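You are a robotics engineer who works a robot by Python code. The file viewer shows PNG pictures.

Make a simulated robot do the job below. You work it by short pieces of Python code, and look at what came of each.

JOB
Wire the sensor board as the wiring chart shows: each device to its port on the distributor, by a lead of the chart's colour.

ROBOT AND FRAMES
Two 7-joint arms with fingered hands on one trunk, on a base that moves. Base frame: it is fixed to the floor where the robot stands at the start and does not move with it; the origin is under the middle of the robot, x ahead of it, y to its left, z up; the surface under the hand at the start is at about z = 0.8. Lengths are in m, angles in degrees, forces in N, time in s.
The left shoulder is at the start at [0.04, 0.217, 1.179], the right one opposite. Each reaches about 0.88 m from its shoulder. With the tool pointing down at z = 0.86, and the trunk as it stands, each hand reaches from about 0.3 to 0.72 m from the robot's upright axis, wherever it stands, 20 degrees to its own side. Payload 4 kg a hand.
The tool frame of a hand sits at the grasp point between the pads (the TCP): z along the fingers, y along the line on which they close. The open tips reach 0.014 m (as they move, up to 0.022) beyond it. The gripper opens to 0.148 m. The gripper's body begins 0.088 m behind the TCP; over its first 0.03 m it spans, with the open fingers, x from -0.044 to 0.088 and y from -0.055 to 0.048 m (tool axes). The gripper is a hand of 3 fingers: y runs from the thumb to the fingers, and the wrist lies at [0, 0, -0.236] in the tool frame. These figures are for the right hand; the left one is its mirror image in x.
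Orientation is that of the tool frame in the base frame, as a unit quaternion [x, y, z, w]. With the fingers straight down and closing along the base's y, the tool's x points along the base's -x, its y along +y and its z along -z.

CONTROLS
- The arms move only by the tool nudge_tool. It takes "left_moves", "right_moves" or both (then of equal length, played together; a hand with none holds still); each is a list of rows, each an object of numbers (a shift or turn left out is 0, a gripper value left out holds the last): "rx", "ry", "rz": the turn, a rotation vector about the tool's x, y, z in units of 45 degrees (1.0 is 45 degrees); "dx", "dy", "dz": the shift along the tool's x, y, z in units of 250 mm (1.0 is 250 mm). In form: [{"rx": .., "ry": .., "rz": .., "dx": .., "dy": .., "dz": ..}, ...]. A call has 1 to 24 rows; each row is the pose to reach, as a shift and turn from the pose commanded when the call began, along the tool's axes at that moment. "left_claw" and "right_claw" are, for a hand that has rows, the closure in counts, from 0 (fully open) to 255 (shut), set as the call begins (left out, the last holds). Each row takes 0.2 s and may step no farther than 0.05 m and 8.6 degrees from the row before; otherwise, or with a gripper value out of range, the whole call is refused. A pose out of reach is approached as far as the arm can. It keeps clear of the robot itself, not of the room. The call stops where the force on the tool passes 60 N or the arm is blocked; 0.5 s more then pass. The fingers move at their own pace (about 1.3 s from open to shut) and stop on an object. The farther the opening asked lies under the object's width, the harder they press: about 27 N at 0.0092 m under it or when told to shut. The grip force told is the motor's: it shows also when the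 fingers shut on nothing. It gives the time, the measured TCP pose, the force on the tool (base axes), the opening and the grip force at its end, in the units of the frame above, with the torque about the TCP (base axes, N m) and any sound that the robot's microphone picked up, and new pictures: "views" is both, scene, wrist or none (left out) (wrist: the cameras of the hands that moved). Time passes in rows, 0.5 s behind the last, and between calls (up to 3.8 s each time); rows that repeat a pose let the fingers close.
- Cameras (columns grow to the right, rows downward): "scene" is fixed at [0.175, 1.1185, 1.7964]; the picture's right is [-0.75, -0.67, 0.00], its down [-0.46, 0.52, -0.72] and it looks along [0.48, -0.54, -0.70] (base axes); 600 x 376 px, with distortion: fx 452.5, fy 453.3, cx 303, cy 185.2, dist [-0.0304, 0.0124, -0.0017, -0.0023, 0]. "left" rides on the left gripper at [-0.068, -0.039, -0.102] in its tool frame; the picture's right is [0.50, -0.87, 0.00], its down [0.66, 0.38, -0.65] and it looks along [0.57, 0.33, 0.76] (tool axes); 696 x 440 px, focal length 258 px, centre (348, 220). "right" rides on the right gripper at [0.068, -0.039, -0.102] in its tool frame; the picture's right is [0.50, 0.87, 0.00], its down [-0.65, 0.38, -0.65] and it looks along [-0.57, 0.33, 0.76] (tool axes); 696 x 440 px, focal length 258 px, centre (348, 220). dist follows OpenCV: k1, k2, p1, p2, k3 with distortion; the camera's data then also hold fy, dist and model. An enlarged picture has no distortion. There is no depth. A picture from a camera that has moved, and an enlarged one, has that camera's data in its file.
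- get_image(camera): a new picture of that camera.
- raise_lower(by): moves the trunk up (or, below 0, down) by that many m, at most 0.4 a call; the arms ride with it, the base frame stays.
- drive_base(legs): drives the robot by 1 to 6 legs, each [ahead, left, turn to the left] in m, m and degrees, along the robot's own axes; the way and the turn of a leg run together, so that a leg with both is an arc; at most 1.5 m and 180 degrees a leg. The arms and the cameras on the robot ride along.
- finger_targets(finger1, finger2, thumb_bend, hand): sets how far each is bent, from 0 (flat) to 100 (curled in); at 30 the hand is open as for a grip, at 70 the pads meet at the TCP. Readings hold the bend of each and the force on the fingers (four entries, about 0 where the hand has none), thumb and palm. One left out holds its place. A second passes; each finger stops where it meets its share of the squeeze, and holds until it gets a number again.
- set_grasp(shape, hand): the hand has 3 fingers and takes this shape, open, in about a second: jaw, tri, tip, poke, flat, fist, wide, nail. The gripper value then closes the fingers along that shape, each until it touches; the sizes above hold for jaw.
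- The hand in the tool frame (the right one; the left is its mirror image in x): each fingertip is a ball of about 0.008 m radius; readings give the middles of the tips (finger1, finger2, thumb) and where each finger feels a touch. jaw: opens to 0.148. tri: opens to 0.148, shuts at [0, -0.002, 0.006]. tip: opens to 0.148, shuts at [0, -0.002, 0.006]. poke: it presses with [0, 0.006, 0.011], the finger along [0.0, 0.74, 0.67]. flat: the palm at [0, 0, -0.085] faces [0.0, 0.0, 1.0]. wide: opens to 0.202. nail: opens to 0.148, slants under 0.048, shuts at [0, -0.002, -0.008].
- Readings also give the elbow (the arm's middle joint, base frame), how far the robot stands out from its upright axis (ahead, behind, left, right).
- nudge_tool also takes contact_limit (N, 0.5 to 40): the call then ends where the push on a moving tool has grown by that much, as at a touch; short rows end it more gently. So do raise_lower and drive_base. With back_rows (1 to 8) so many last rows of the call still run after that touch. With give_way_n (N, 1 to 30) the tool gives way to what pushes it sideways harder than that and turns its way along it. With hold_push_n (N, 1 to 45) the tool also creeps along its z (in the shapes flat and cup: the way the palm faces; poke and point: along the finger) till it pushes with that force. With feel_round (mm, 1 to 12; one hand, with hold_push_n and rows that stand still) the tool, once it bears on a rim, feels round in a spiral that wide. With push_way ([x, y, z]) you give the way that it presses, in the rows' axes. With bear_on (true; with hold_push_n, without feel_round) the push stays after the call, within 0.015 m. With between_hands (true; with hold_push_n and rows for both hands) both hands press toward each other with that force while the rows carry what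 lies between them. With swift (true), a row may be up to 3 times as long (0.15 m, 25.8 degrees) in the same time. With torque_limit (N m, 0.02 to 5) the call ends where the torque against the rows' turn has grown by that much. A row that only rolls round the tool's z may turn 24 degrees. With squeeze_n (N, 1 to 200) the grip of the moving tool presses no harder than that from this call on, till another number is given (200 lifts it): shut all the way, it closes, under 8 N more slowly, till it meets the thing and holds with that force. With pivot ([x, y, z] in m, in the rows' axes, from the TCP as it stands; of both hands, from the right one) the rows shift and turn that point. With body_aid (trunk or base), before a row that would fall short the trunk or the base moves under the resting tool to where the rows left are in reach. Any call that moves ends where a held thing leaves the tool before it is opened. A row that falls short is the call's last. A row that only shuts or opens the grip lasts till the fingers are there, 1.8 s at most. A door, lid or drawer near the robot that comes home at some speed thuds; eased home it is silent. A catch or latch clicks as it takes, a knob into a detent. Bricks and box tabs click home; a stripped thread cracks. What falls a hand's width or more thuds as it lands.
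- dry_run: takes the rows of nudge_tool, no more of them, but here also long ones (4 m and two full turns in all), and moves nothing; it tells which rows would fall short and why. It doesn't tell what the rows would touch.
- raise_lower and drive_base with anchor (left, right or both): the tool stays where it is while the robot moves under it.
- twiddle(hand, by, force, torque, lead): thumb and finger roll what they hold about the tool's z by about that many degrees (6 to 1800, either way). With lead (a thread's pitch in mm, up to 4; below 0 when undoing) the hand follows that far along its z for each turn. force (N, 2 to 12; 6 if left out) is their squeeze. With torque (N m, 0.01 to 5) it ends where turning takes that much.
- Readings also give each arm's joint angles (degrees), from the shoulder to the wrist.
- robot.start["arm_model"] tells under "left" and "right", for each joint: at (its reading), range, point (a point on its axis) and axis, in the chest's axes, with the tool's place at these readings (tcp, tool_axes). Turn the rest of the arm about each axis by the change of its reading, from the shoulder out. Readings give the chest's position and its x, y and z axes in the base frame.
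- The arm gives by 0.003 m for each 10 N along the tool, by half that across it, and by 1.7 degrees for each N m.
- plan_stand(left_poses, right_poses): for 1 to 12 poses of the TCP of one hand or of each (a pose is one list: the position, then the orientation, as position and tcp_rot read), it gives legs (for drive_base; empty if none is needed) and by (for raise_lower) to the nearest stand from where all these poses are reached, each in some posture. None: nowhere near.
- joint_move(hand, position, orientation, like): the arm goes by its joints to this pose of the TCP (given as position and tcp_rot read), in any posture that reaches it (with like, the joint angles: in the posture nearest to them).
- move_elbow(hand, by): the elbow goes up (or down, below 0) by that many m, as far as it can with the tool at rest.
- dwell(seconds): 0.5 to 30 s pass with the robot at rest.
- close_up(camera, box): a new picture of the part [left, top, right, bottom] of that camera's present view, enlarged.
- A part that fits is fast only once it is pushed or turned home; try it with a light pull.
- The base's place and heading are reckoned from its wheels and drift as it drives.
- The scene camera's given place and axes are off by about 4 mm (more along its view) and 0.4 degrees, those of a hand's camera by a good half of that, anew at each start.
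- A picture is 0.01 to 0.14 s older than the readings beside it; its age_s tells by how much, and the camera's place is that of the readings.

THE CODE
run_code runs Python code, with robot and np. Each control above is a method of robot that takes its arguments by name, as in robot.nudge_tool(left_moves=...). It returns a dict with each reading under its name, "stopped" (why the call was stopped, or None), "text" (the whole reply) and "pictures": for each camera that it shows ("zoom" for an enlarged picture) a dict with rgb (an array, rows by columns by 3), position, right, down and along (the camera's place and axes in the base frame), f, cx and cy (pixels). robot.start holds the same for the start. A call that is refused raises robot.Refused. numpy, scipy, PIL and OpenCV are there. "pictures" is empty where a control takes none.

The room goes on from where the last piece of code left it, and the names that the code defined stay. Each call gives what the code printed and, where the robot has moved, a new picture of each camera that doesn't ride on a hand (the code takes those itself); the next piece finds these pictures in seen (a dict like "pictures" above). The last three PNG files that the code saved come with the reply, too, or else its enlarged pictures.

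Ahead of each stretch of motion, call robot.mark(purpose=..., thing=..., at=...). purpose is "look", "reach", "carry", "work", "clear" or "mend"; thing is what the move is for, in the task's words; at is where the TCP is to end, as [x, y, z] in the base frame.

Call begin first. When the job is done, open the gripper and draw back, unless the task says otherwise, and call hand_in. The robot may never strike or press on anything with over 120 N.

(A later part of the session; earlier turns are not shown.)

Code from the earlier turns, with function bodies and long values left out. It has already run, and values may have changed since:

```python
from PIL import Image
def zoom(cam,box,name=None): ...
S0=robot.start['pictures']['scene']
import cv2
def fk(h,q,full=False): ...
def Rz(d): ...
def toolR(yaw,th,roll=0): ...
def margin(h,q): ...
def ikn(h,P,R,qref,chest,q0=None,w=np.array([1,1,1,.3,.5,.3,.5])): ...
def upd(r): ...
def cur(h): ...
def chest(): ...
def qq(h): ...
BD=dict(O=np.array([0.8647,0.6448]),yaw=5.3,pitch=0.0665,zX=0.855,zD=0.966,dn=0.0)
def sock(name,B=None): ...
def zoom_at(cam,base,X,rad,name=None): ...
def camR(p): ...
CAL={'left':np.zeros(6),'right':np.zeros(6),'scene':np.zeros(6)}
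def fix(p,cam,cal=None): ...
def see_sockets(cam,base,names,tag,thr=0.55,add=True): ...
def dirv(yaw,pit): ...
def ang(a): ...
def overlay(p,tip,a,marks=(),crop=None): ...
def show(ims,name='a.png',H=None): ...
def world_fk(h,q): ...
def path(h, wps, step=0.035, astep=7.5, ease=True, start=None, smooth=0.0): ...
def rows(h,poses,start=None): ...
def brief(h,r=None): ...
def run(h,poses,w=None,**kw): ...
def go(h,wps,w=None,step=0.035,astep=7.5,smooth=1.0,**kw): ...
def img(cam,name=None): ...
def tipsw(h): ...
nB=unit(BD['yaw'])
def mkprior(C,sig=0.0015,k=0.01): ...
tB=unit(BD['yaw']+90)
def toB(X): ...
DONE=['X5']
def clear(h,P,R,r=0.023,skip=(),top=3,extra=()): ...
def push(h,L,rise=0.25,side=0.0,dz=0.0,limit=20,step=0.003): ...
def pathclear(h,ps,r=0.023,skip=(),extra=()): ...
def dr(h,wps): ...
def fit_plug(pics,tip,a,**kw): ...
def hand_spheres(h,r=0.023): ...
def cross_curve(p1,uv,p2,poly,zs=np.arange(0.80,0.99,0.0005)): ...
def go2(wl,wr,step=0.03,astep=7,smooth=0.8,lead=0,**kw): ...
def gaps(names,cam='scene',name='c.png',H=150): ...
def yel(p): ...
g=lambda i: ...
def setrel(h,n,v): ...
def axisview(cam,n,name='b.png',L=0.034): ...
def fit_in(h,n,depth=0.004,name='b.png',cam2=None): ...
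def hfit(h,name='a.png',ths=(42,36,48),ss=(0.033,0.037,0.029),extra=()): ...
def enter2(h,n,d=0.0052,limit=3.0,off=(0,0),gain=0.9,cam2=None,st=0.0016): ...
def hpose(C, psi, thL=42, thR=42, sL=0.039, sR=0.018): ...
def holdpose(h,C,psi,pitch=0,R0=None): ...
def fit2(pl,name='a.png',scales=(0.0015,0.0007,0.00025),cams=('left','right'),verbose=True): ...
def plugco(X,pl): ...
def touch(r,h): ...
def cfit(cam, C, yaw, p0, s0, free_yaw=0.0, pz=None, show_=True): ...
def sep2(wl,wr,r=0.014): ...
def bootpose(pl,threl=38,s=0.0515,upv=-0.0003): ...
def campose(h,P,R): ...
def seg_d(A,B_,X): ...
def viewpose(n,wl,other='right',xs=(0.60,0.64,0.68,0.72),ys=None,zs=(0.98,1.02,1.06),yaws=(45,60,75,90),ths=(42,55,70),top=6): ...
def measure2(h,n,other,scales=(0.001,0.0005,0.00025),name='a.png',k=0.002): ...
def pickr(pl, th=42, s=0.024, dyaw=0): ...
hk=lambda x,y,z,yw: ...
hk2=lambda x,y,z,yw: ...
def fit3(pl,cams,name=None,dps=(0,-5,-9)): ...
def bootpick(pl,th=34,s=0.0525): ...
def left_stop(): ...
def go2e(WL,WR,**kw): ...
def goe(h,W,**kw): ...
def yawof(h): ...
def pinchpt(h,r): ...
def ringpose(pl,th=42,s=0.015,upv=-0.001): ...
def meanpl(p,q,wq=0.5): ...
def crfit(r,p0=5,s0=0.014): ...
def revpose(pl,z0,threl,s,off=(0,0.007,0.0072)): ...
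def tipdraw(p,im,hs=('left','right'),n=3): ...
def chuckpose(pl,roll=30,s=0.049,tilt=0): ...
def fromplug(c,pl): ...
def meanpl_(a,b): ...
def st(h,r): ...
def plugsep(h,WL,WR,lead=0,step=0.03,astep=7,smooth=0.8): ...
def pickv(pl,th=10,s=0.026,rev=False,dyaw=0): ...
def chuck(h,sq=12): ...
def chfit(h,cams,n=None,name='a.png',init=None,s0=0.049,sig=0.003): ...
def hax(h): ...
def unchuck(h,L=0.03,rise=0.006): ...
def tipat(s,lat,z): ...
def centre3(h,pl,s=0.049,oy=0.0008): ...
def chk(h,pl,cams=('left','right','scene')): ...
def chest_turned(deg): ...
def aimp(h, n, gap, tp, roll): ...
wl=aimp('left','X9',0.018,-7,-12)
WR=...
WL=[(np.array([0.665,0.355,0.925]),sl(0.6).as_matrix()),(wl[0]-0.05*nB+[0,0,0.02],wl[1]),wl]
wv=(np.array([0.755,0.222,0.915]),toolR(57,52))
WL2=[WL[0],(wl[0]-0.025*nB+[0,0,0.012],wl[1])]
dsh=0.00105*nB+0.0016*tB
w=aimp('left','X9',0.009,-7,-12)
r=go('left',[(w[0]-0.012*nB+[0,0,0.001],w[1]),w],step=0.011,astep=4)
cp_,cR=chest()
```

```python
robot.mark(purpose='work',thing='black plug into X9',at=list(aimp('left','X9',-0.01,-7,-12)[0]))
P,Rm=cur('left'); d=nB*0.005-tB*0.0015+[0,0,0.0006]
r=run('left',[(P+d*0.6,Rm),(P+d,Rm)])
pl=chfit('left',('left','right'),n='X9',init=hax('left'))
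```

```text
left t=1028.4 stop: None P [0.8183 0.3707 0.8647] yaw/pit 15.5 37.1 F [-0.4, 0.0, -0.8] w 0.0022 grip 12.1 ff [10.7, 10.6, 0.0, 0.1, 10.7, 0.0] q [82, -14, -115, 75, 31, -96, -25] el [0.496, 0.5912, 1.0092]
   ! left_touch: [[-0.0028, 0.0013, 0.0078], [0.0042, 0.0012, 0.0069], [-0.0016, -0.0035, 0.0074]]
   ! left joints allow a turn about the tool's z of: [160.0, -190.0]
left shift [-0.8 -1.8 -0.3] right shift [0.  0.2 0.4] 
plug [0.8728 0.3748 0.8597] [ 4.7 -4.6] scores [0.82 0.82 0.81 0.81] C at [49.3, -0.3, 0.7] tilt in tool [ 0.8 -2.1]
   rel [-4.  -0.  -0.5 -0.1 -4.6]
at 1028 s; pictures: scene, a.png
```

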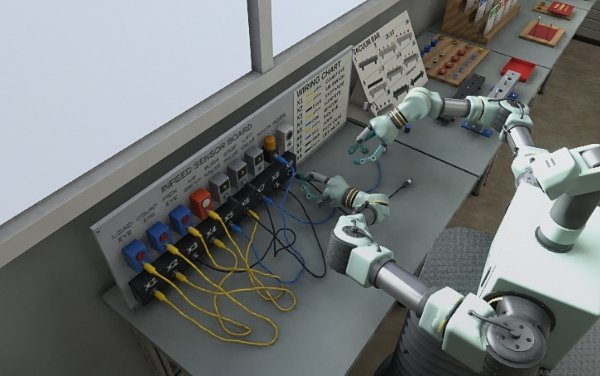

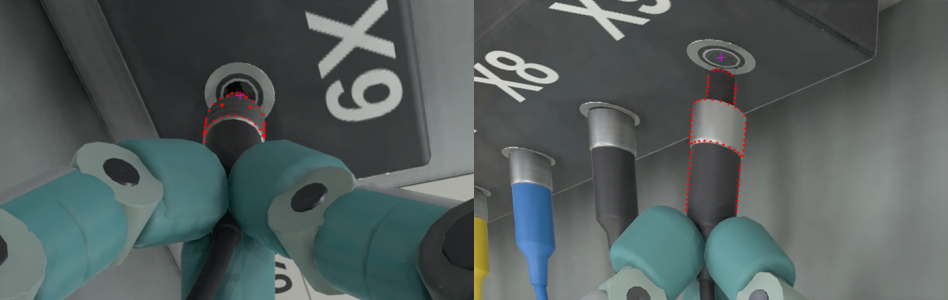

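```python
CAM2='right'
r=enter2('left','X9',d=0.0045,limit=3.5,gain=0.3,st=0.002); st('left',r)
t,a=fit_in('left','X9')
```

```text
left t=1029.8 stop: None P [0.8242 0.3707 0.8654] yaw/pit 15.5 37.1 F [-3.0, -0.4, 0.6] w 0.0022 grip 11.6 ff [12.2, 10.7, 0.0, 0.0, 11.0, 0.0] q [83, -15, -116, 73, 30, -94, -26] el [0.4959, 0.5868, 1.0121]
   ! left_touch: [[-0.004, 0.0016, 0.0089], [0.0039, 0.0021, 0.0073], [-0.0011, -0.0041, 0.0066]]
   ! left joints allow a turn about the tool's z of: [160.0, -190.0]
   rel [ 1.9 -0.5  0.2 -0.1 -4.6] F [-3.  -0.1  0.6] [[-0.0065, 0.0034, 0.0052], [0.0085, 0.0048, 0.0064]]
left ff [12.2, 10.7, 0.0, 0.0, 11.0, 0.0] grip 11.6 F [-3.0, -0.4, 0.6] tips [[-0.0065, 0.0034, 0.0052], [0.0085, 0.0048, 0.0064], [0.0004, -0.0087, 0.0052]] [70.0, 69.0, 69.0] ['left_touch: [[-0.004, 0.0016, 0.0089], [0.0039, 0.0021, 0.0073], [-0.0011, -0.0041, 0.0066]]'] None
X9 nose [ 3.9 -0.2 -0.3] yaw,pitch [-5.1 -1.4] boot [-45.8   4.2   0.9] score 0.70
at 1030 s; pictures: scene, a.png, b.png
```

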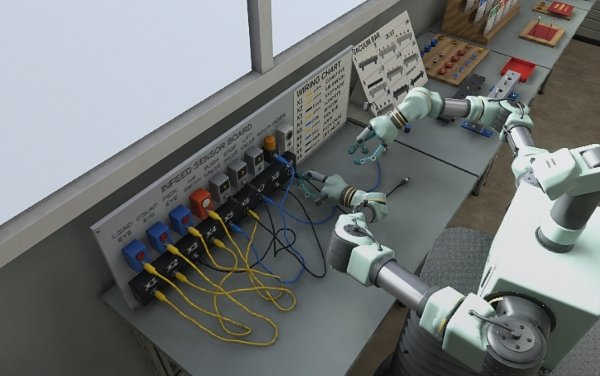

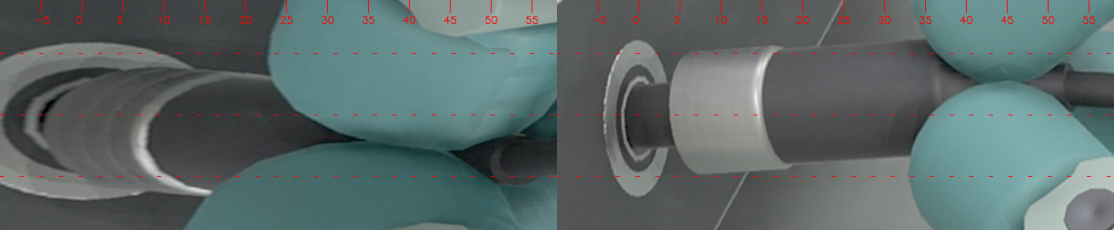

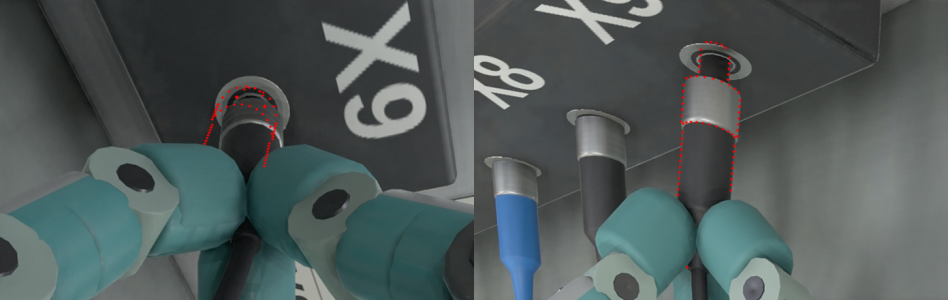

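```python
P,Rm=cur('left'); ss=[0.0015,0.003,0.005,0.008,0.011,0.014,0.017,0.020]; zs=[-0.0015,-0.003,-0.004]+[-0.004]*5
r=run('left',[(P+nB*s+[0,0,z],Rm) for s,z in zip(ss,zs)],contact_limit=16); st('left',r)
show([axisview('left','X9',None),axisview('right','X9',None)],'a.png',H=230)
```

```text
left t=1032.2 stop: stopped in row 8 (left hand): the force on the tool changed by as much as was asked; the commanded pose now lies on the row's line, as far along as the tool got P [0.8321 0.3711 0.8602] yaw/pit 15.6 37.2 F [-7.0, 1.4, -0.2] w 0.0031 grip 12.1 ff [13.2, 10.8, 0.0, 0.1, 14.1, 0.0] q [82, -16, -115, 70, 29, -92, -28] el [0.4918, 0.585, 1.0053]
   ! left_touch: [[-0.004, 0.0018, 0.0082], [0.0027, 0.002, 0.006], [-0.0004, -0.0052, 0.008]]
   ! left joints allow a turn about the tool's z of: [160.0, -190.0]
   ! heard: snap
   ! stopped in row 8 (left hand): the force on the tool changed by as much as was asked; the commanded pose now lies on the row's line, as far along as the tool got
left ff [13.2, 10.8, 0.0, 0.1, 14.1, 0.0] grip 12.1 F [-7.0, 1.4, -0.2] tips [[-0.0065, 0.0034, 0.0052], [0.0085, 0.0048, 0.0064], [-0.0001, -0.0081, 0.0049]] [70.0, 70.0, 69.0] ['left_touch: [[-0.004, 0.0018, 0.0082], [0.0027, 0.002, 0.006], [-0.0004, -0.0052, 0.008]]'] stopped in row 8 (left hand): the force on the tool changed by as much as was asked; the commanded pose now lies on the row's line, as far along as the tool got
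at 1032 s; pictures: scene, a.png
```

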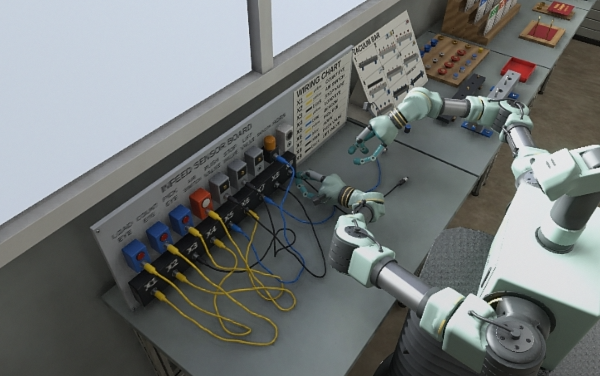

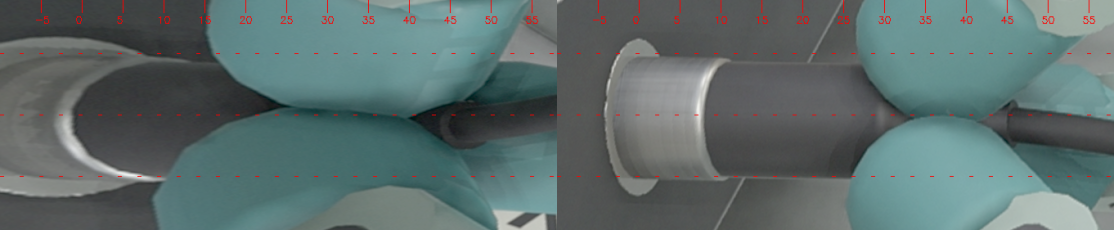

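```python
DONE.append('X9')
robot.mark(purpose='clear',thing='black plug in X9',at=list(cur('left')[0]-0.035*nB))
r=unchuck('left',0.035,0.012)
B=fix(img('right'),'right')
ims=[g(zoom_at('right',B,sock(n)-0.008*nB,0.014)['rgb']) for n in ('X9','X8','X7','X6')]
Image.fromarray(np.vstack([np.hstack(ims[:2]),np.hstack(ims[2:])])).save('a.png')
gaps(['X9','X8','X7','X6'],'right','b.png',H=220)
```

```text
left ff [0.0, 0.0, 0.0, 0.0, 0.0, 0.1] grip 0.1 F [0.1, -0.5, -0.1] tips [[-0.0235, 0.0131, 0.0062], [0.0241, 0.0139, 0.0054], [-0.0004, -0.0264, 0.0071]] [60.0, 60.0, 60.0] [] None
at 1034 s; pictures: scene, a.png, b.png
```

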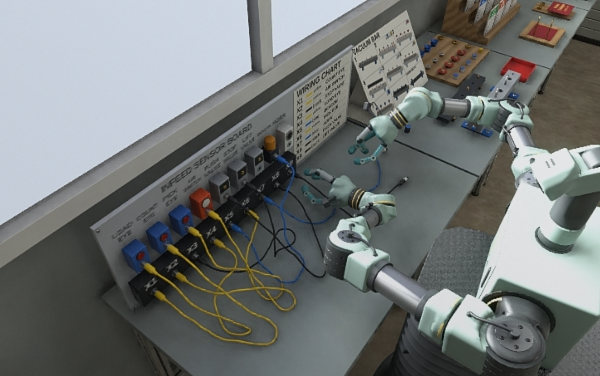

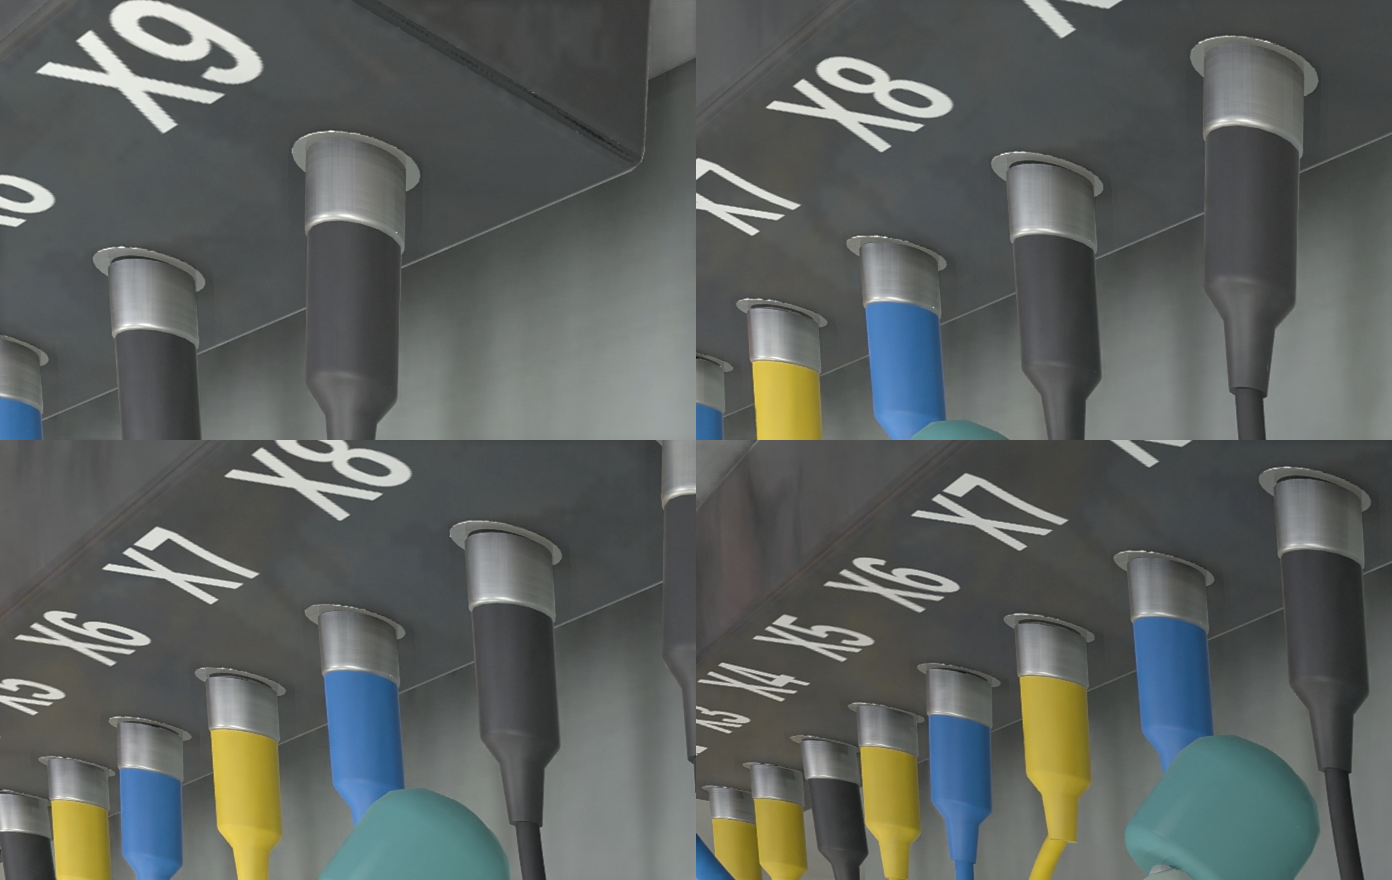

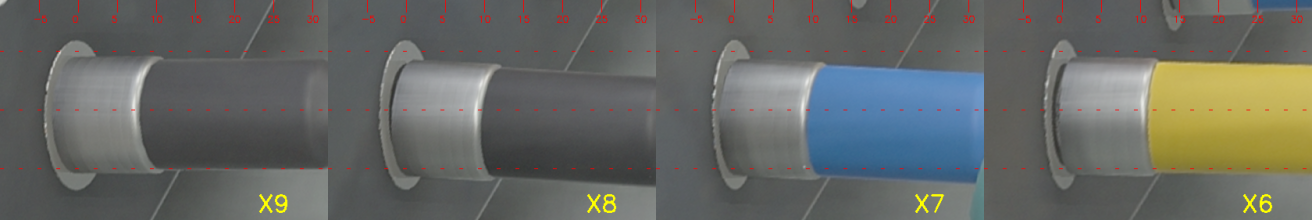

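```python
t8,a8=fit_in(None,'X8',depth=0.009,cam2='right',name=None)
pics=[fix(zoom_at(c,fix(img(c) if c!='scene' else S0,c),sock('X8')-0.025*nB,0.036),c) for c in ('right','left','scene')]
t8,a8,s=fit_plug(pics,t8,a8,flat=False,scales=(0.001,0.0005,0.00025)); print(np.round(1000*Rz(-BD['yaw'])@(t8-sock('X8')),1),np.round(np.array(ang(a8))-[BD['yaw'],0],1),s)
A=fix(img('left'),'left'); show([g(A['rgb']),g(B['rgb'])],'a.png'); show([overlay(p,t8,a8) for p in pics],'b.png',H=260)
```

```text
X8 nose [0.1 0.  0.5] yaw,pitch [28.1 -9.2] boot [-43.5 -23.3   8.5] score 0.30
[ 2.7  0.7 -1.1] [22.5 -8.2] 0.6316213145877112
at 1034 s; pictures: a.png, b.png
```

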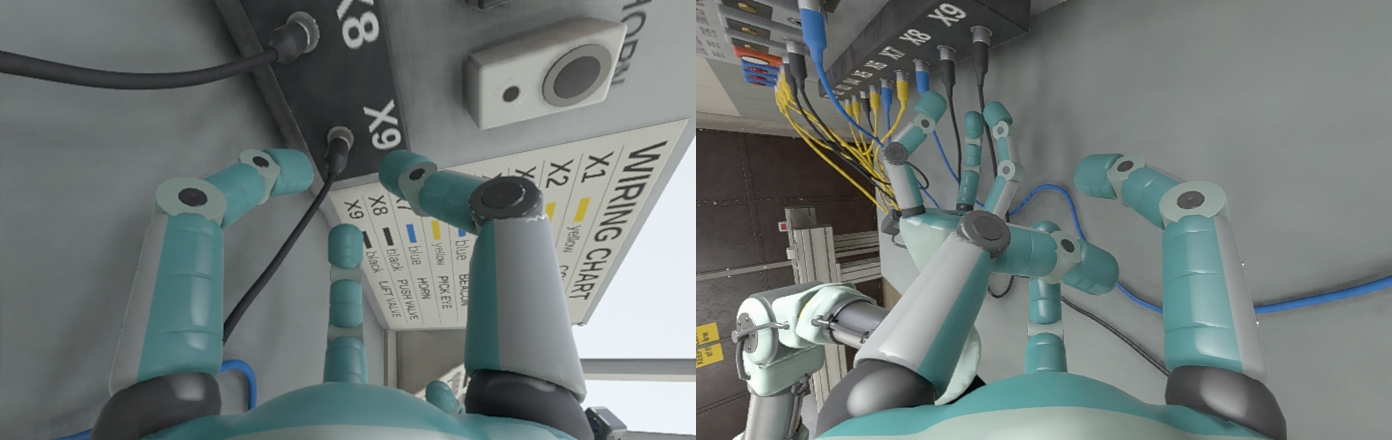

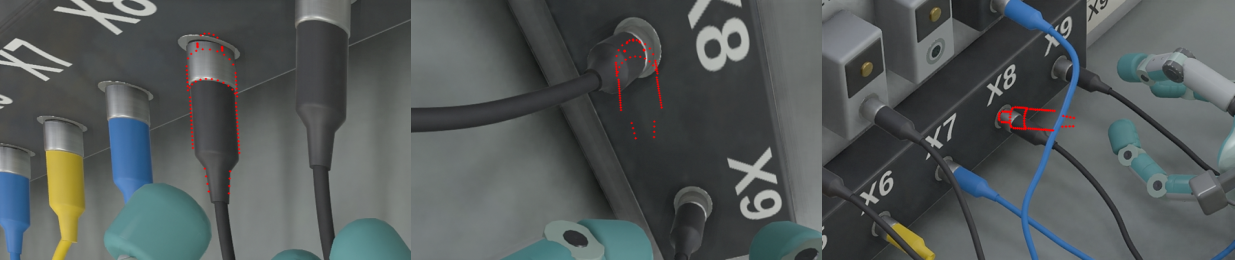

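```python
def seated(n,cams,name='b.png'):
    pics=[fix(zoom_at(c,fix(img(c) if c!='scene' else S0,c),sock(n)-0.025*nB,0.036),c) for c in cams]; best=None
    for dy,dp in ((0,2),(2,2),(-2,2),(0,0)):
        o=fit_plug(pics,sock(n)+0.009*nB,dirv(BD['yaw']+dy,dp),flat=False,prior=mkprior(sock(n),sig=0.001,k=0.02),scales=(0.0008,0.0005,0.00025))
        if best is None or o[2]>best[2]: best=o
    t,a,s=best; Bm=Rz(-BD['yaw']); print(n,'nose',np.round(1000*Bm@(t-sock(n)),1),'yaw,pitch',np.round(np.array(ang(a))-[BD['yaw'],0],1),'boot',np.round(1000*Bm@(t-0.05*a-sock(n)),1),'%.2f'%s)
    if name: show([overlay(p,t,a) for p in pics],name,H=260)
    return t,a
p8=seated('X8',('right','left','scene'))
```

```text
X8 nose [ 9.3 -0.2  0. ] yaw,pitch [1.2 3.5] boot [-40.6  -1.3  -3. ] 1.05
at 1034 s; pictures: b.png
```

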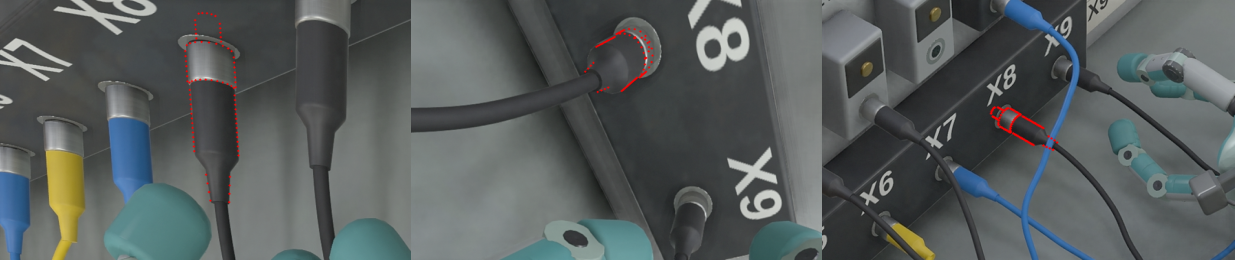

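```python
SE={}
for n in ('X9','X7','X6','X5','X4','X3','X2','X1'): SE[n]=seated(n,('right','scene'),name=None)
for n in ('D1','D2','D3','D4','D5','D6','D8'): SE[n]=seated(n,('right','scene'),name=None)
gaps(['X1','X2','X3','X4','X5'],'scene','a.png',H=200); gaps(['X6','X7','X8','X9','D1'],'scene','b.png',H=200); gaps(['D2','D3','D4','D5','D6','D8'],'scene','c.png',H=170)
```

```text
X9 nose [10.  -0.3 -0.4] yaw,pitch [ 1.4 -1. ] boot [-40.   -1.5   0.5] 0.75
X7 nose [ 9.6  0.1 -0.3] yaw,pitch [2.5 2.1] boot [-40.3  -2.1  -2.1] 0.72
X6 nose [ 8.9 -0.5 -0.3] yaw,pitch [-1.7  1.7] boot [-41.    1.   -1.8] 0.84
X5 nose [ 9.1 -0.4 -0.5] yaw,pitch [-1.7 -1.1] boot [-40.9   1.1   0.4] 0.77
X4 nose [ 9.9 -0.3 -0.5] yaw,pitch [-0.3 -0. ] boot [-40.1  -0.   -0.5] 0.78
X3 nose [ 9.2 -0.1 -0.3] yaw,pitch [0.4 4. ] boot [-40.7  -0.5  -3.7] 0.75
X2 nose [10.  -0.2 -0.5] yaw,pitch [0.1 0.3] boot [-40.   -0.3  -0.8] 0.81
X1 nose [9.8 0.2 0.6] yaw,pitch [0.3 1.6] boot [-40.1  -0.1  -0.8] 0.75
D1 nose [10.6 -0.2 -0.7] yaw,pitch [-0.1 -0.2] boot [-39.4  -0.1  -0.5] 0.72
D2 nose [ 9.8 -0.1 -0.2] yaw,pitch [0.5 1.7] boot [-40.2  -0.5  -1.6] 0.71
D3 nose [10.6 -0.2 -0.4] yaw,pitch [-0.1  0. ] boot [-39.4  -0.2  -0.4] 0.71
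D4 nose [ 9.7 -0.3 -0.4] yaw,pitch [-0.2  0.1] boot [-40.3  -0.1  -0.4] 0.73
D5 nose [ 9.9  0.3 -0.6] yaw,pitch [ 0.8 -0.3] boot [-40.1  -0.3  -0.3] 0.59
D6 nose [ 8.7 -0.4 -0.3] yaw,pitch [-2.3  1.5] boot [-41.2   1.6  -1.6] 0.76
D8 nose [ 9.8 -0.6  0.1] yaw,pitch [-2.6  1.7] boot [-40.1   1.7  -1.4] 0.83
at 1034 s; pictures: a.png, b.png, c.png
```

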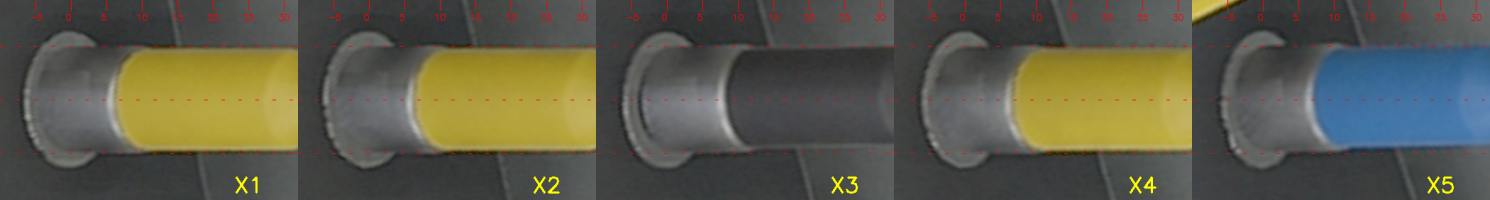

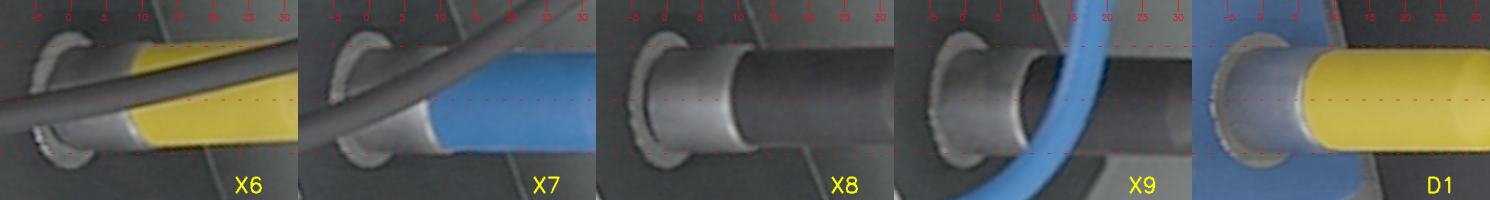

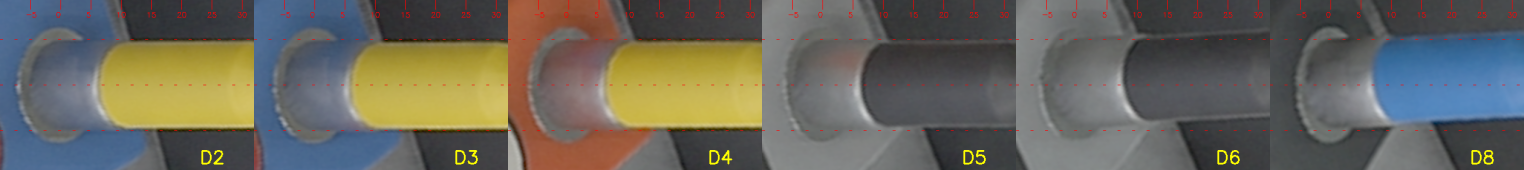

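```python
R=toolR(BD['yaw'],83)@Rz(0); c=p8[0]-0.0488*p8[1]; cp=(c-R@np.array([0,0,0.006]),R)
P,Rm=cur('left')
W=[(P+0.012*tB+[0,0,0.016],Rm),(cp[0]-0.035*nB+[0,0,0.026],R),(cp[0]-0.018*nB+[0,0,0.004],R),cp]
print(pathclear('left',path('left',W,0.015,5,smooth=0.7),r=0.026))
if dr('left',W):
    robot.mark(purpose='reach',thing='black plug in X8',at=list(cp[0]))
    r=go('left',W,step=0.016,astep=5,smooth=0.7); print(plugco(tipsw('left').mean(0),p8))
    pics=[fix(zoom_at(c,fix(img(c),c),p8[0]-0.04*p8[1],0.045),c) for c in ('left','right')]
    show([tipdraw(p,overlay(p,*p8),hs=('left',)) for p in pics],'a.png',H=350)
```

```text
[('f10-plugX8', 7), ('th0-plugX8', 7), ('f20-plugX8', 13), ('f20-plugX9', 20)]
every row is in reach
left t=1036.1 stop: None P [0.8262 0.4368 0.8562] yaw/pit 4.9 38.2 F [0.5, 1.0, -0.4] w 0.0382 grip 0.0 ff [0.1, 0.0, 0.0, 0.0, 0.1, 0.0] q [85, -6, -119, 81, 28, -93, -34] el [0.4965, 0.6448, 1.0205]
   ! left joints allow a turn about the tool's z of: [160.0, -230.0]
[48.6, 0.9, -2.0]
at 1036 s; pictures: scene, a.png
```

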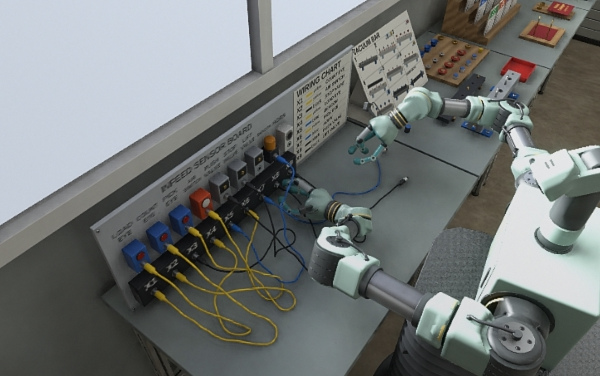

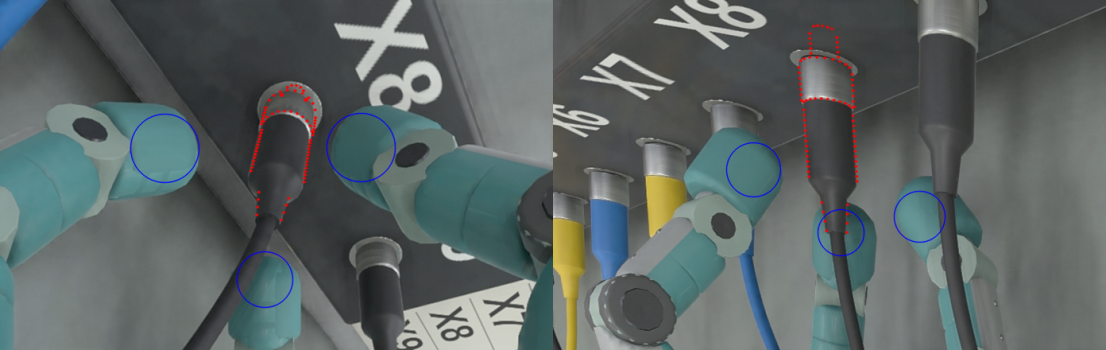

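```python
centre3('left',p8,s=0.0485,oy=0.0)
ok=chuck('left')
robot.mark(purpose='work',thing='black plug in X8',at=list(cur('left')[0]+0.002*nB))
r=push('left',0.010,rise=0,side=0.0005,dz=0.0015,limit=15,step=0.0025); st('left',r)
q8=seated('X8',('right','scene'),name=None)
show([axisview('right','X8',None)],'a.png',H=260)
```

```text
shift [ 0.  -0.9  2. ]
left t=1036.8 stop: None P [0.8279 0.4346 0.8587] yaw/pit 4.9 38.2 F [0.9, 0.6, 0.8] w 0.0382 grip 0.0 ff [0.0, 0.1, 0.1, 0.1, 0.0, 0.1] q [85, -6, -119, 81, 28, -93, -34] el [0.5014, 0.6435, 1.0228]
   ! left joints allow a turn about the tool's z of: [160.0, -230.0]
centre [46.9, -1.5, 0.4]
left ff [4.7, 3.2, 0.0, 0.0, 3.3, 0.1] grip 6.6 F [-1.3, 0.2, -0.5] tips [[-0.0102, 0.0053, 0.0064], [0.0071, 0.0023, 0.0059], [-0.0001, -0.0109, 0.0047]] [69.0, 70.0, 67.0] ['left_touch: [[-0.0058, 0.0011, 0.0087], [0.0006, 0.0011, 0.0065], [-0.0007, -0.009, 0.0108]]'] None
left t=1040.2 stop: stopped in row 4 (left hand): the force on the tool changed by as much as was asked; the commanded pose now lies on the row's line, as far along as the tool got P [0.827  0.4358 0.8598] yaw/pit 5.0 38.1 F [-4.6, 2.2, 1.1] w 0.0082 grip 12.4 ff [12.8, 8.3, 0.1, 0.1, 11.1, 0.0] q [85, -6, -119, 81, 29, -93, -34] el [0.5014, 0.6435, 1.0228]
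   ! left_touch: [[-0.0076, 0.0014, 0.0115], [0.0011, 0.0014, 0.0058], [-0.0018, -0.0077, 0.0093]]
   ! left joints allow a turn about the tool's z of: [160.0, -230.0]
   ! stopped in row 4 (left hand): the force on the tool changed by as much as was asked; the commanded pose now lies on the row's line, as far along as the tool got
   F(n,t,z) [-4.4  2.6  1.1] [[-0.0088, 0.0041, 0.0053], [0.0059, 0.0016, 0.005]]
left ff [12.8, 8.3, 0.1, 0.1, 11.1, 0.0] grip 12.4 F [-4.6, 2.2, 1.1] tips [[-0.0088, 0.0041, 0.0053], [0.0059, 0.0016, 0.005], [-0.0002, -0.0101, 0.0037]] [69.0, 71.0, 67.0] ['left_touch: [[-0.0076, 0.0014, 0.0115], [0.0011, 0.0014, 0.0058], [-0.0018, -0.0077, 0.0093]]'] stopped in row 4 (left hand): the force on the tool changed by as much as was asked; the commanded pose now lies on the row's line, as far along as the tool got
X8 nose [ 9.8 -0.2 -0.3] yaw,pitch [ 0.1 -0.5] boot [-40.2  -0.3   0.1] 0.64
at 1040 s; pictures: scene, a.png
```

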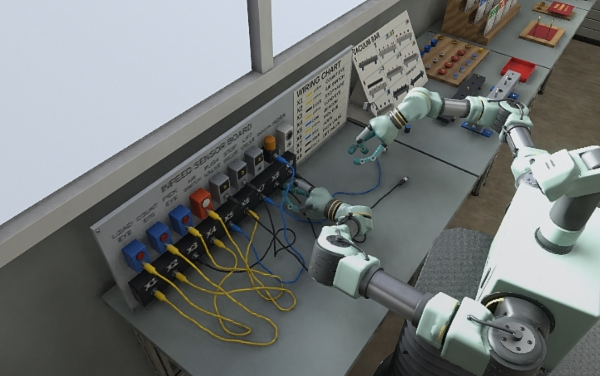

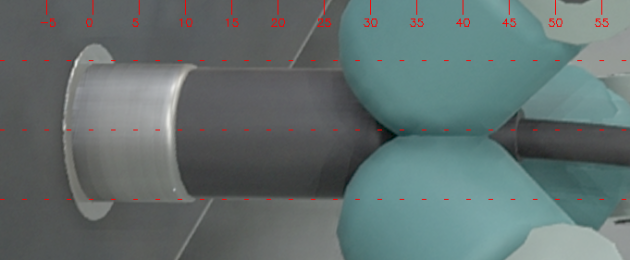

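```python
robot.mark(purpose='clear',thing='black plug in X8',at=list(cur('left')[0]-0.03*nB))
r=unchuck('left',0.03,0.012)
q8=seated('X8',('right','scene'),name=None)
gaps(['X9','X8','X7'],'right','a.png',H=240)
A=fix(img('left'),'left'); show([g(A['rgb'])],'b.png')
```

```text
left ff [0.1, 0.0, 0.1, 0.0, 0.0, 0.1] grip 0.1 F [-0.3, 0.3, 0.1] tips [[-0.0227, 0.013, 0.0057], [0.0229, 0.0139, 0.0056], [0.0001, -0.0278, 0.0066]] [60.0, 60.0, 61.0] [] None
X8 nose [10.1 -0.4 -0.4] yaw,pitch [-0.1 -0.3] boot [-39.9  -0.3  -0.1] 0.71
at 1041 s; pictures: scene, a.png, b.png
```

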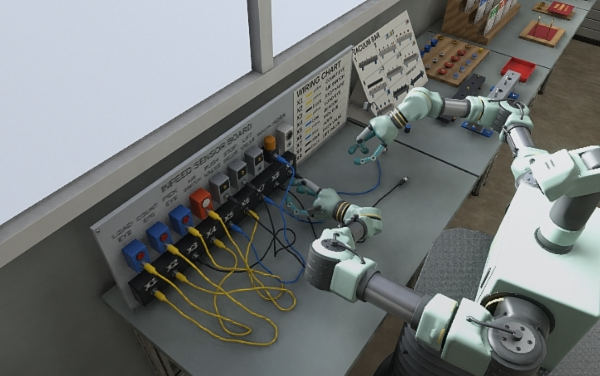

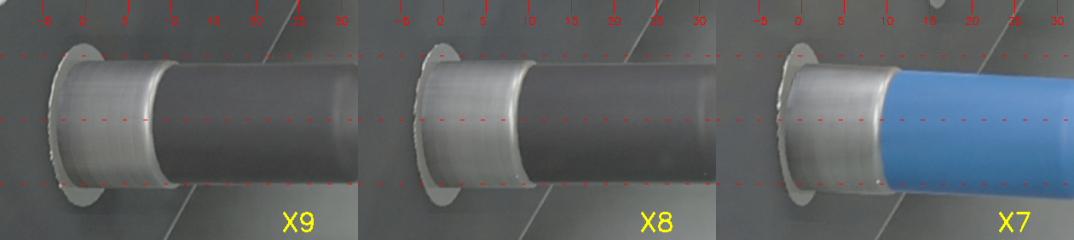

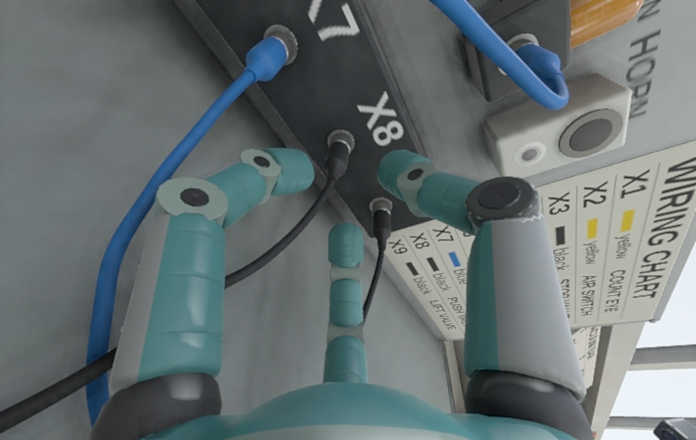

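```python
Ss=fix(zoom('scene',(185,150,345,290)),'scene'); B=fix(img('right'),'right'); Bs=fix(zoom('right',(30,10,330,260)),'right')
def big2(p,k=1.6):
    q=dict(p); q['rgb']=cv2.resize(np.asarray(p['rgb']).astype(np.uint8),None,fx=k,fy=k,interpolation=cv2.INTER_CUBIC); q['f']=p['f']*k; q['cx']=(p['cx']+.5)*k-.5; q['cy']=(p['cy']+.5)*k-.5; q.pop('fy',None); return q
Ss=big2(Ss,2.0); Bs=big2(Bs,2.0)
Image.fromarray(g(Ss['rgb'])).save('a.png'); Image.fromarray(g(Bs['rgb'])).save('b.png'); print(Ss['rgb'].shape,Bs['rgb'].shape)
```

```text
(754, 1200, 3) (880, 1392, 3)
at 1041 s; pictures: a.png, b.png
```

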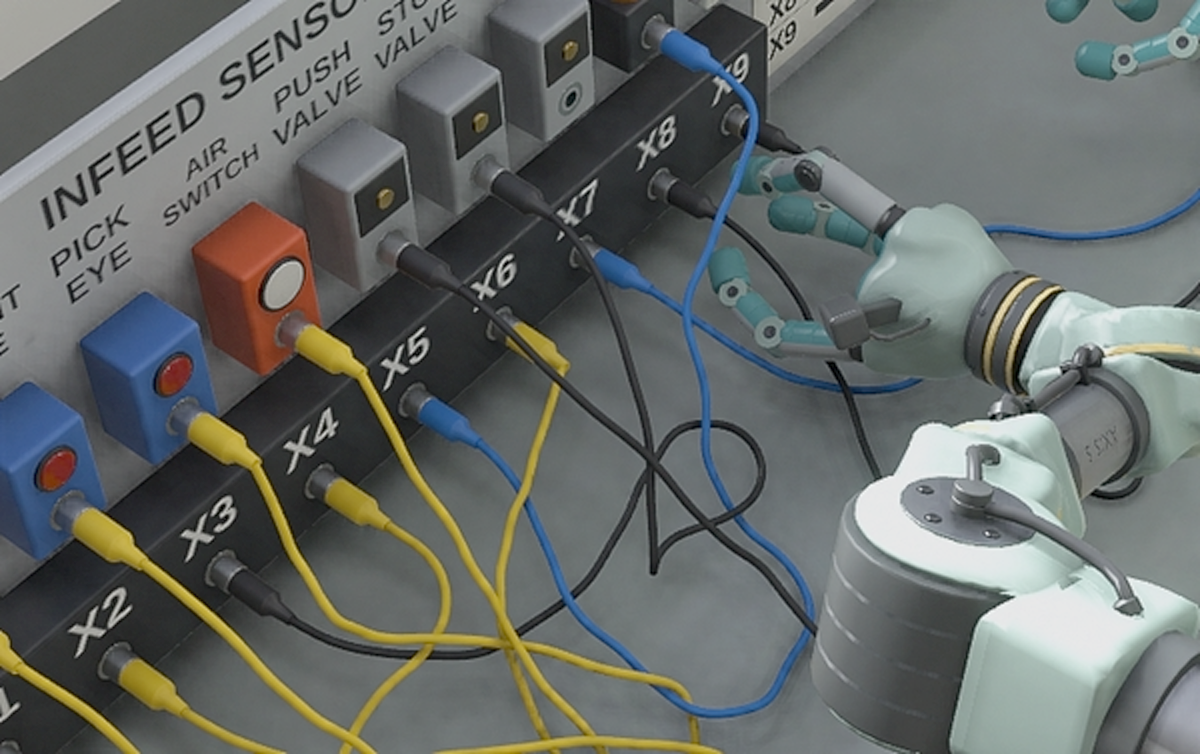

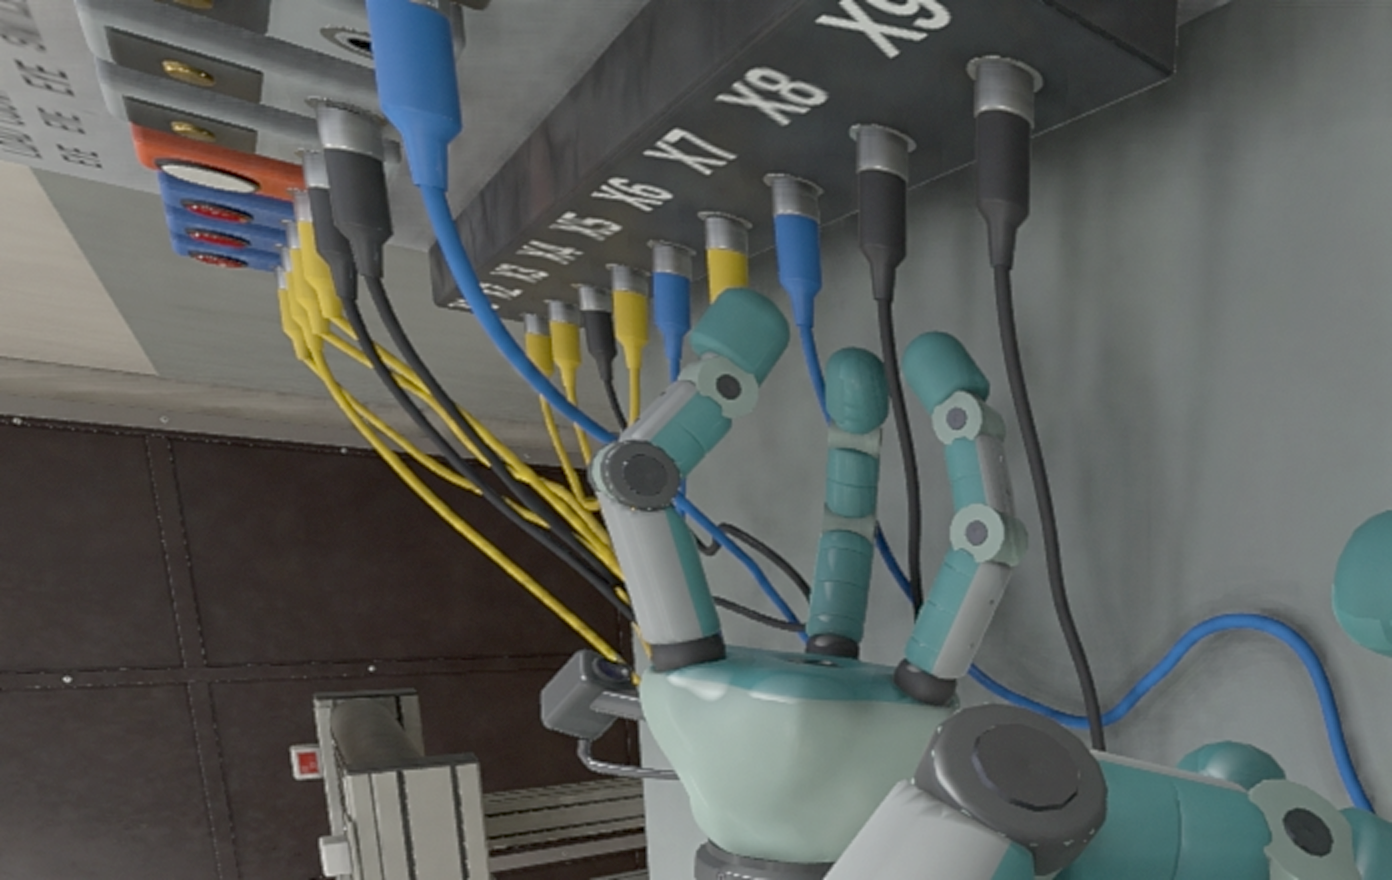

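```python
def bc(X): return np.round(1000*(toB(X)-[0,0,0.86])).astype(int).tolist()
CORD={}
curves={'D8':([(712,66),(745,98),(750,135),(728,195),(700,270),(688,320),(703,390),(706,450),(725,500),(770,548)],[(432,190),(455,255),(490,325),(545,392),(610,438),(680,500),(740,555),(790,615),(810,645)]),
'D6':([(545,210),(580,245),(610,300),(635,380),(648,450),(652,520),(654,570)],[(372,280),(400,345),(450,410),(500,470),(560,540),(620,600),(660,640),(700,690)]),
'D5':([(455,287),(500,325),(560,382),(620,435),(680,490),(740,550),(790,600)],[(348,300),(375,370),(430,430),(490,495),(560,555),(630,615),(700,690),(760,760)]),
'D4':([(360,370),(390,430),(430,495),(470,565),(510,635),(560,705)],[(330,330),(370,358),(420,392),(470,440),(520,478),(570,525),(620,580)]),
'D3':([(255,462),(280,520),(305,580),(335,620),(380,637),(450,640),(520,645)],[(322,315),(360,345),(410,385),(460,425),(520,475),(560,490),(610,540)])}
for k,(a_,b_) in curves.items():
    out=[cross_curve(Ss,uv,Bs,b_) for uv in a_]; CORD[k]=np.array([o[1] for o in out]); print(k,[(bc(o[1]),round(o[0])) for o in out])
print({n:bc(sock(n)) for n in ('X8','X7','X6','X5','X4','X3')})
```

```text
D8 [([-41, -195, 110], 31), ([-65, -193, 103], 1), ([-77, -180, 93], 1), ([-86, -151, 78], 0), ([-94, -117, 56], 1), ([-101, -98, 41], 1), ([-122, -83, 16], 1), ([-137, -66, -4], 0), ([-155, -58, -21], 1), ([-184, -57, -37], 23)]
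D6 [([-42, -64, 110], 24), ([-66, -61, 103], 1), ([-91, -53, 87], 1), ([-119, -35, 65], 1), ([-141, -18, 45], 1), ([-159, 3, 27], 0), ([-172, 17, 14], 0)]
D5 [([-43, 1, 111], 14), ([-71, 2, 104], 1), ([-102, -2, 82], 1), ([-131, -9, 58], 1), ([-161, -17, 31], 1), ([-194, -20, 7], 1), ([-221, -23, -12], 1)]
D4 [([-45, 67, 113], 18), ([-66, 72, 91], 1), ([-90, 75, 66], 0), ([-115, 80, 39], 1), ([-143, 86, 15], 1), ([-178, 94, 0], 45)]
D3 [([-41, 129, 105], 0), ([-59, 135, 84], 1), ([-77, 142, 63], 0), ([-93, 142, 47], 1), ([-106, 130, 31], 0), ([-123, 105, 15], 0), ([-146, 84, 8], 27)]
{'X8': [0, -198, 0], 'X7': [0, -132, 0], 'X6': [0, -66, 0], 'X5': [0, 0, 0], 'X4': [0, 66, 0], 'X3': [0, 132, 0]}
at 1041 s; pictures: none, as the robot has not moved
```

```python
out=[cross_curve(Ss,uv,Bs,[(300,340),(315,365),(370,440),(480,540),(610,660),(700,740)]) for uv in [(135,558),(170,592),(200,625),(240,665),(280,700),(330,732),(370,752)]]
CORD['D2']=np.array([o[1] for o in out]); print([(bc(o[1]),round(o[0])) for o in out])
def dens(c,n=5): return np.vstack([np.linspace(c[i],c[i+1],n,endpoint=False) for i in range(len(c)-1)])
CP={k:dens(v) for k,v in CORD.items()}
def pen(h,P,R,r=0.008):
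    S=[(P+R@c,rad) for _,c,rad in hand_spheres(h,r)]; m=1 if h=='right' else -1
    S+=[(P+R@np.array([m*0.055,-0.032,-0.13]),0.012)]
    return {k:round(1000*max(rad+0.0025-np.linalg.norm(v-c,axis=1).min() for c,rad in S)) for k,v in CP.items()}
def pokepose(n,yw,pt,ro,gap=0.0,dz=0,dt=0):
    R=toolR(BD['yaw']+yw,90+pt)@Rz(ro); return sock(n)-nB*(0.047+gap)+tB*dt+[0,0,dz]-R@np.array([0,0,0.0105]),R
for n in ('X7','X6','X5','X3'):
    res=[]
    for yw in (-30,-20,-10,0,10,20,30):
        for pt in (-8,-15,-25,-35):
            for ro in (-60,-30,0,30,60):
                w=pokepose(n,yw,pt,ro); p=pen('left',*w); cl=clear('left',*w,r=0.008,skip=('plug'+n,),top=1)[0]
                if int(cl.split()[1])<15: continue
                res.append((sum(max(0,v) for v in p.values())+0.15*np.hypot(yw,pt),yw,pt,ro,{k:v for k,v in p.items() if v>-5},cl))
    res.sort(key=lambda x:x[0]); print(n)
    for x in res[:6]: print('   ',round(x[0]),*x[1:])
```

```text
[([-44, 200, 113], 0), ([-63, 199, 105], 1), ([-80, 200, 97], 1), ([-100, 199, 83], 1), ([-117, 196, 69], 1), ([-136, 188, 54], 0), ([-150, 180, 42], 2)]
X7
    2 10 -8 0 {'D8': -3} palm-bench 28
    2 10 -8 30 {} f22-bench 19
    2 0 -8 0 {'D8': 1} palm-bench 28
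    3 10 -15 30 {'D8': -2} f22-bench 26
    3 20 -8 -30 {'D8': -3} f12-bench 19
    3 20 -8 0 {} f21-plugX8 24
X6
    4 10 -25 0 {'D8': 0} f21-plugX7 31
    4 10 -25 30 {'D8': 0} f22-bench 38
    5 30 -15 -60 {'D8': -2} f21-plugX7 19
    5 30 -15 60 {'D8': -2} th1-plugX7 19
    5 10 -35 0 {'D8': -4, 'D6': -4} th2-plugD6 29
    5 10 -35 30 {'D8': -4, 'D6': -4} th2-plugD6 37
X5
    11 -20 -35 -60 {'D6': -3, 'D5': 5, 'D3': -4} th1-plugX4 28
    11 -20 -35 -30 {'D6': -3, 'D5': 5} f11-plugX4 35
    11 -20 -35 0 {'D6': -3, 'D5': 5} f11-plugX4 24
    11 -20 -35 30 {'D6': -3, 'D5': 5} f11-plugX4 19
    11 -20 -35 60 {'D6': -3, 'D5': 5} f11-plugX4 28
    13 -20 -25 -30 {'D6': 8, 'D5': 0, 'D4': -4} f11-plugX4 35
X3
    4 0 -25 -60 {'D2': 0} f12-bench 32
    4 0 -25 30 {'D2': 0} f11-plugX2 32
    4 0 -25 60 {'D2': 0} f22-bench 32
    5 0 -15 -60 {'D4': 3, 'D3': -2, 'D2': -3} f12-bench 20
    5 0 -15 30 {'D4': 3, 'D3': -2, 'D2': -3} f22-bench 26
    5 0 -15 60 {'D4': 3, 'D3': -2, 'D2': -3} f22-bench 20
at 1041 s; pictures: none, as the robot has not moved
```

```python
def bootend(pl): return pl[0]-0.0567*pl[1]
def pokeat(pl,yw,pt,ro,gap=0.0,dz=0.0):
    R=toolR(BD['yaw']+yw,90+pt)@Rz(ro); return bootend(pl)-nB*gap+[0,0,dz-pt*0.00005]-R@np.array([0,0,0.0115]),R
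p7=seated('X7',('right','left','scene'),name=None)
w=pokeat(p7,10,-12,10,0.006,0.0); P,Rm=cur('left')
W=[(P+0.012*tB-0.005*nB+[0,0,0.014],Rm),(w[0]-0.016*nB-0.006*tB+[0,0,0.02],w[1]),w]
ps=path('left',W,0.014,5,smooth=0.6); print([max(pen('left',*x).values()) for x in ps],pathclear('left',ps,r=0.012))
if dr('left',W):
    robot.mark(purpose='reach',thing='blue plug in X7',at=list(w[0]))
    r=run('left',ps[:2]); r=upd(robot.nudge_tool(left_moves=rows('left',ps[2:]),left_claw=255,squeeze_n=12)); brief('left',r); st('left',r)
    pics=[fix(zoom_at(c,fix(img(c),c),p7[0]-0.045*p7[1],0.04),c) for c in ('left','right')]
    show([tipdraw(p,overlay(p,*p7),hs=('left',)) for p in pics],'a.png',H=350)
```

```text
X7 nose [ 9.5 -0.1 -0.6] yaw,pitch [2.5 1.5] boot [-40.4  -2.2  -1.8] 1.20
[-31, -24, -19, -15, -10, -8, -8, -9] [('th0-plugX7', 1), ('f20-plugX7', 4), ('f20-plugX8', 13), ('f10-plugX8', 14)]
every row is in reach
left t=1042.4 stop: None P [0.7942 0.4447 0.8846] yaw/pit 4.9 37.9 F [-0.1, 0.2, 0.3] w 0.0355 grip 0.1 ff [0.0, 0.1, 0.0, 0.1, 0.0, 0.0] q [87, -2, -115, 94, 32, -103, -34] el [0.4955, 0.675, 1.0332]
   ! left joints allow a turn about the tool's z of: [170.0, -220.0]
left t=1044.1 stop: None P [0.8008 0.4993 0.8613] yaw/pit 6.5 32.6 F [-3.8, -0.3, 0.9] w 0.0 grip 7.3 ff [0.1, 0.0, 0.0, 0.1, 0.1, 0.1] q [86, -1, -115, 90, 42, -107, -40] el [0.4938, 0.6795, 1.0319]
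   ! left joints allow a turn about the tool's z of: [150.0, -240.0]
left ff [0.1, 0.0, 0.0, 0.1, 0.1, 0.1] grip 7.3 F [-3.8, -0.3, 0.9] tips [[-0.007, 0.0052, 0.0089], [0.0078, 0.0051, 0.0091], [0.0002, -0.0056, 0.0092]] [68.0, 69.0, 70.0] [] None
at 1046 s; pictures: scene, a.png
```

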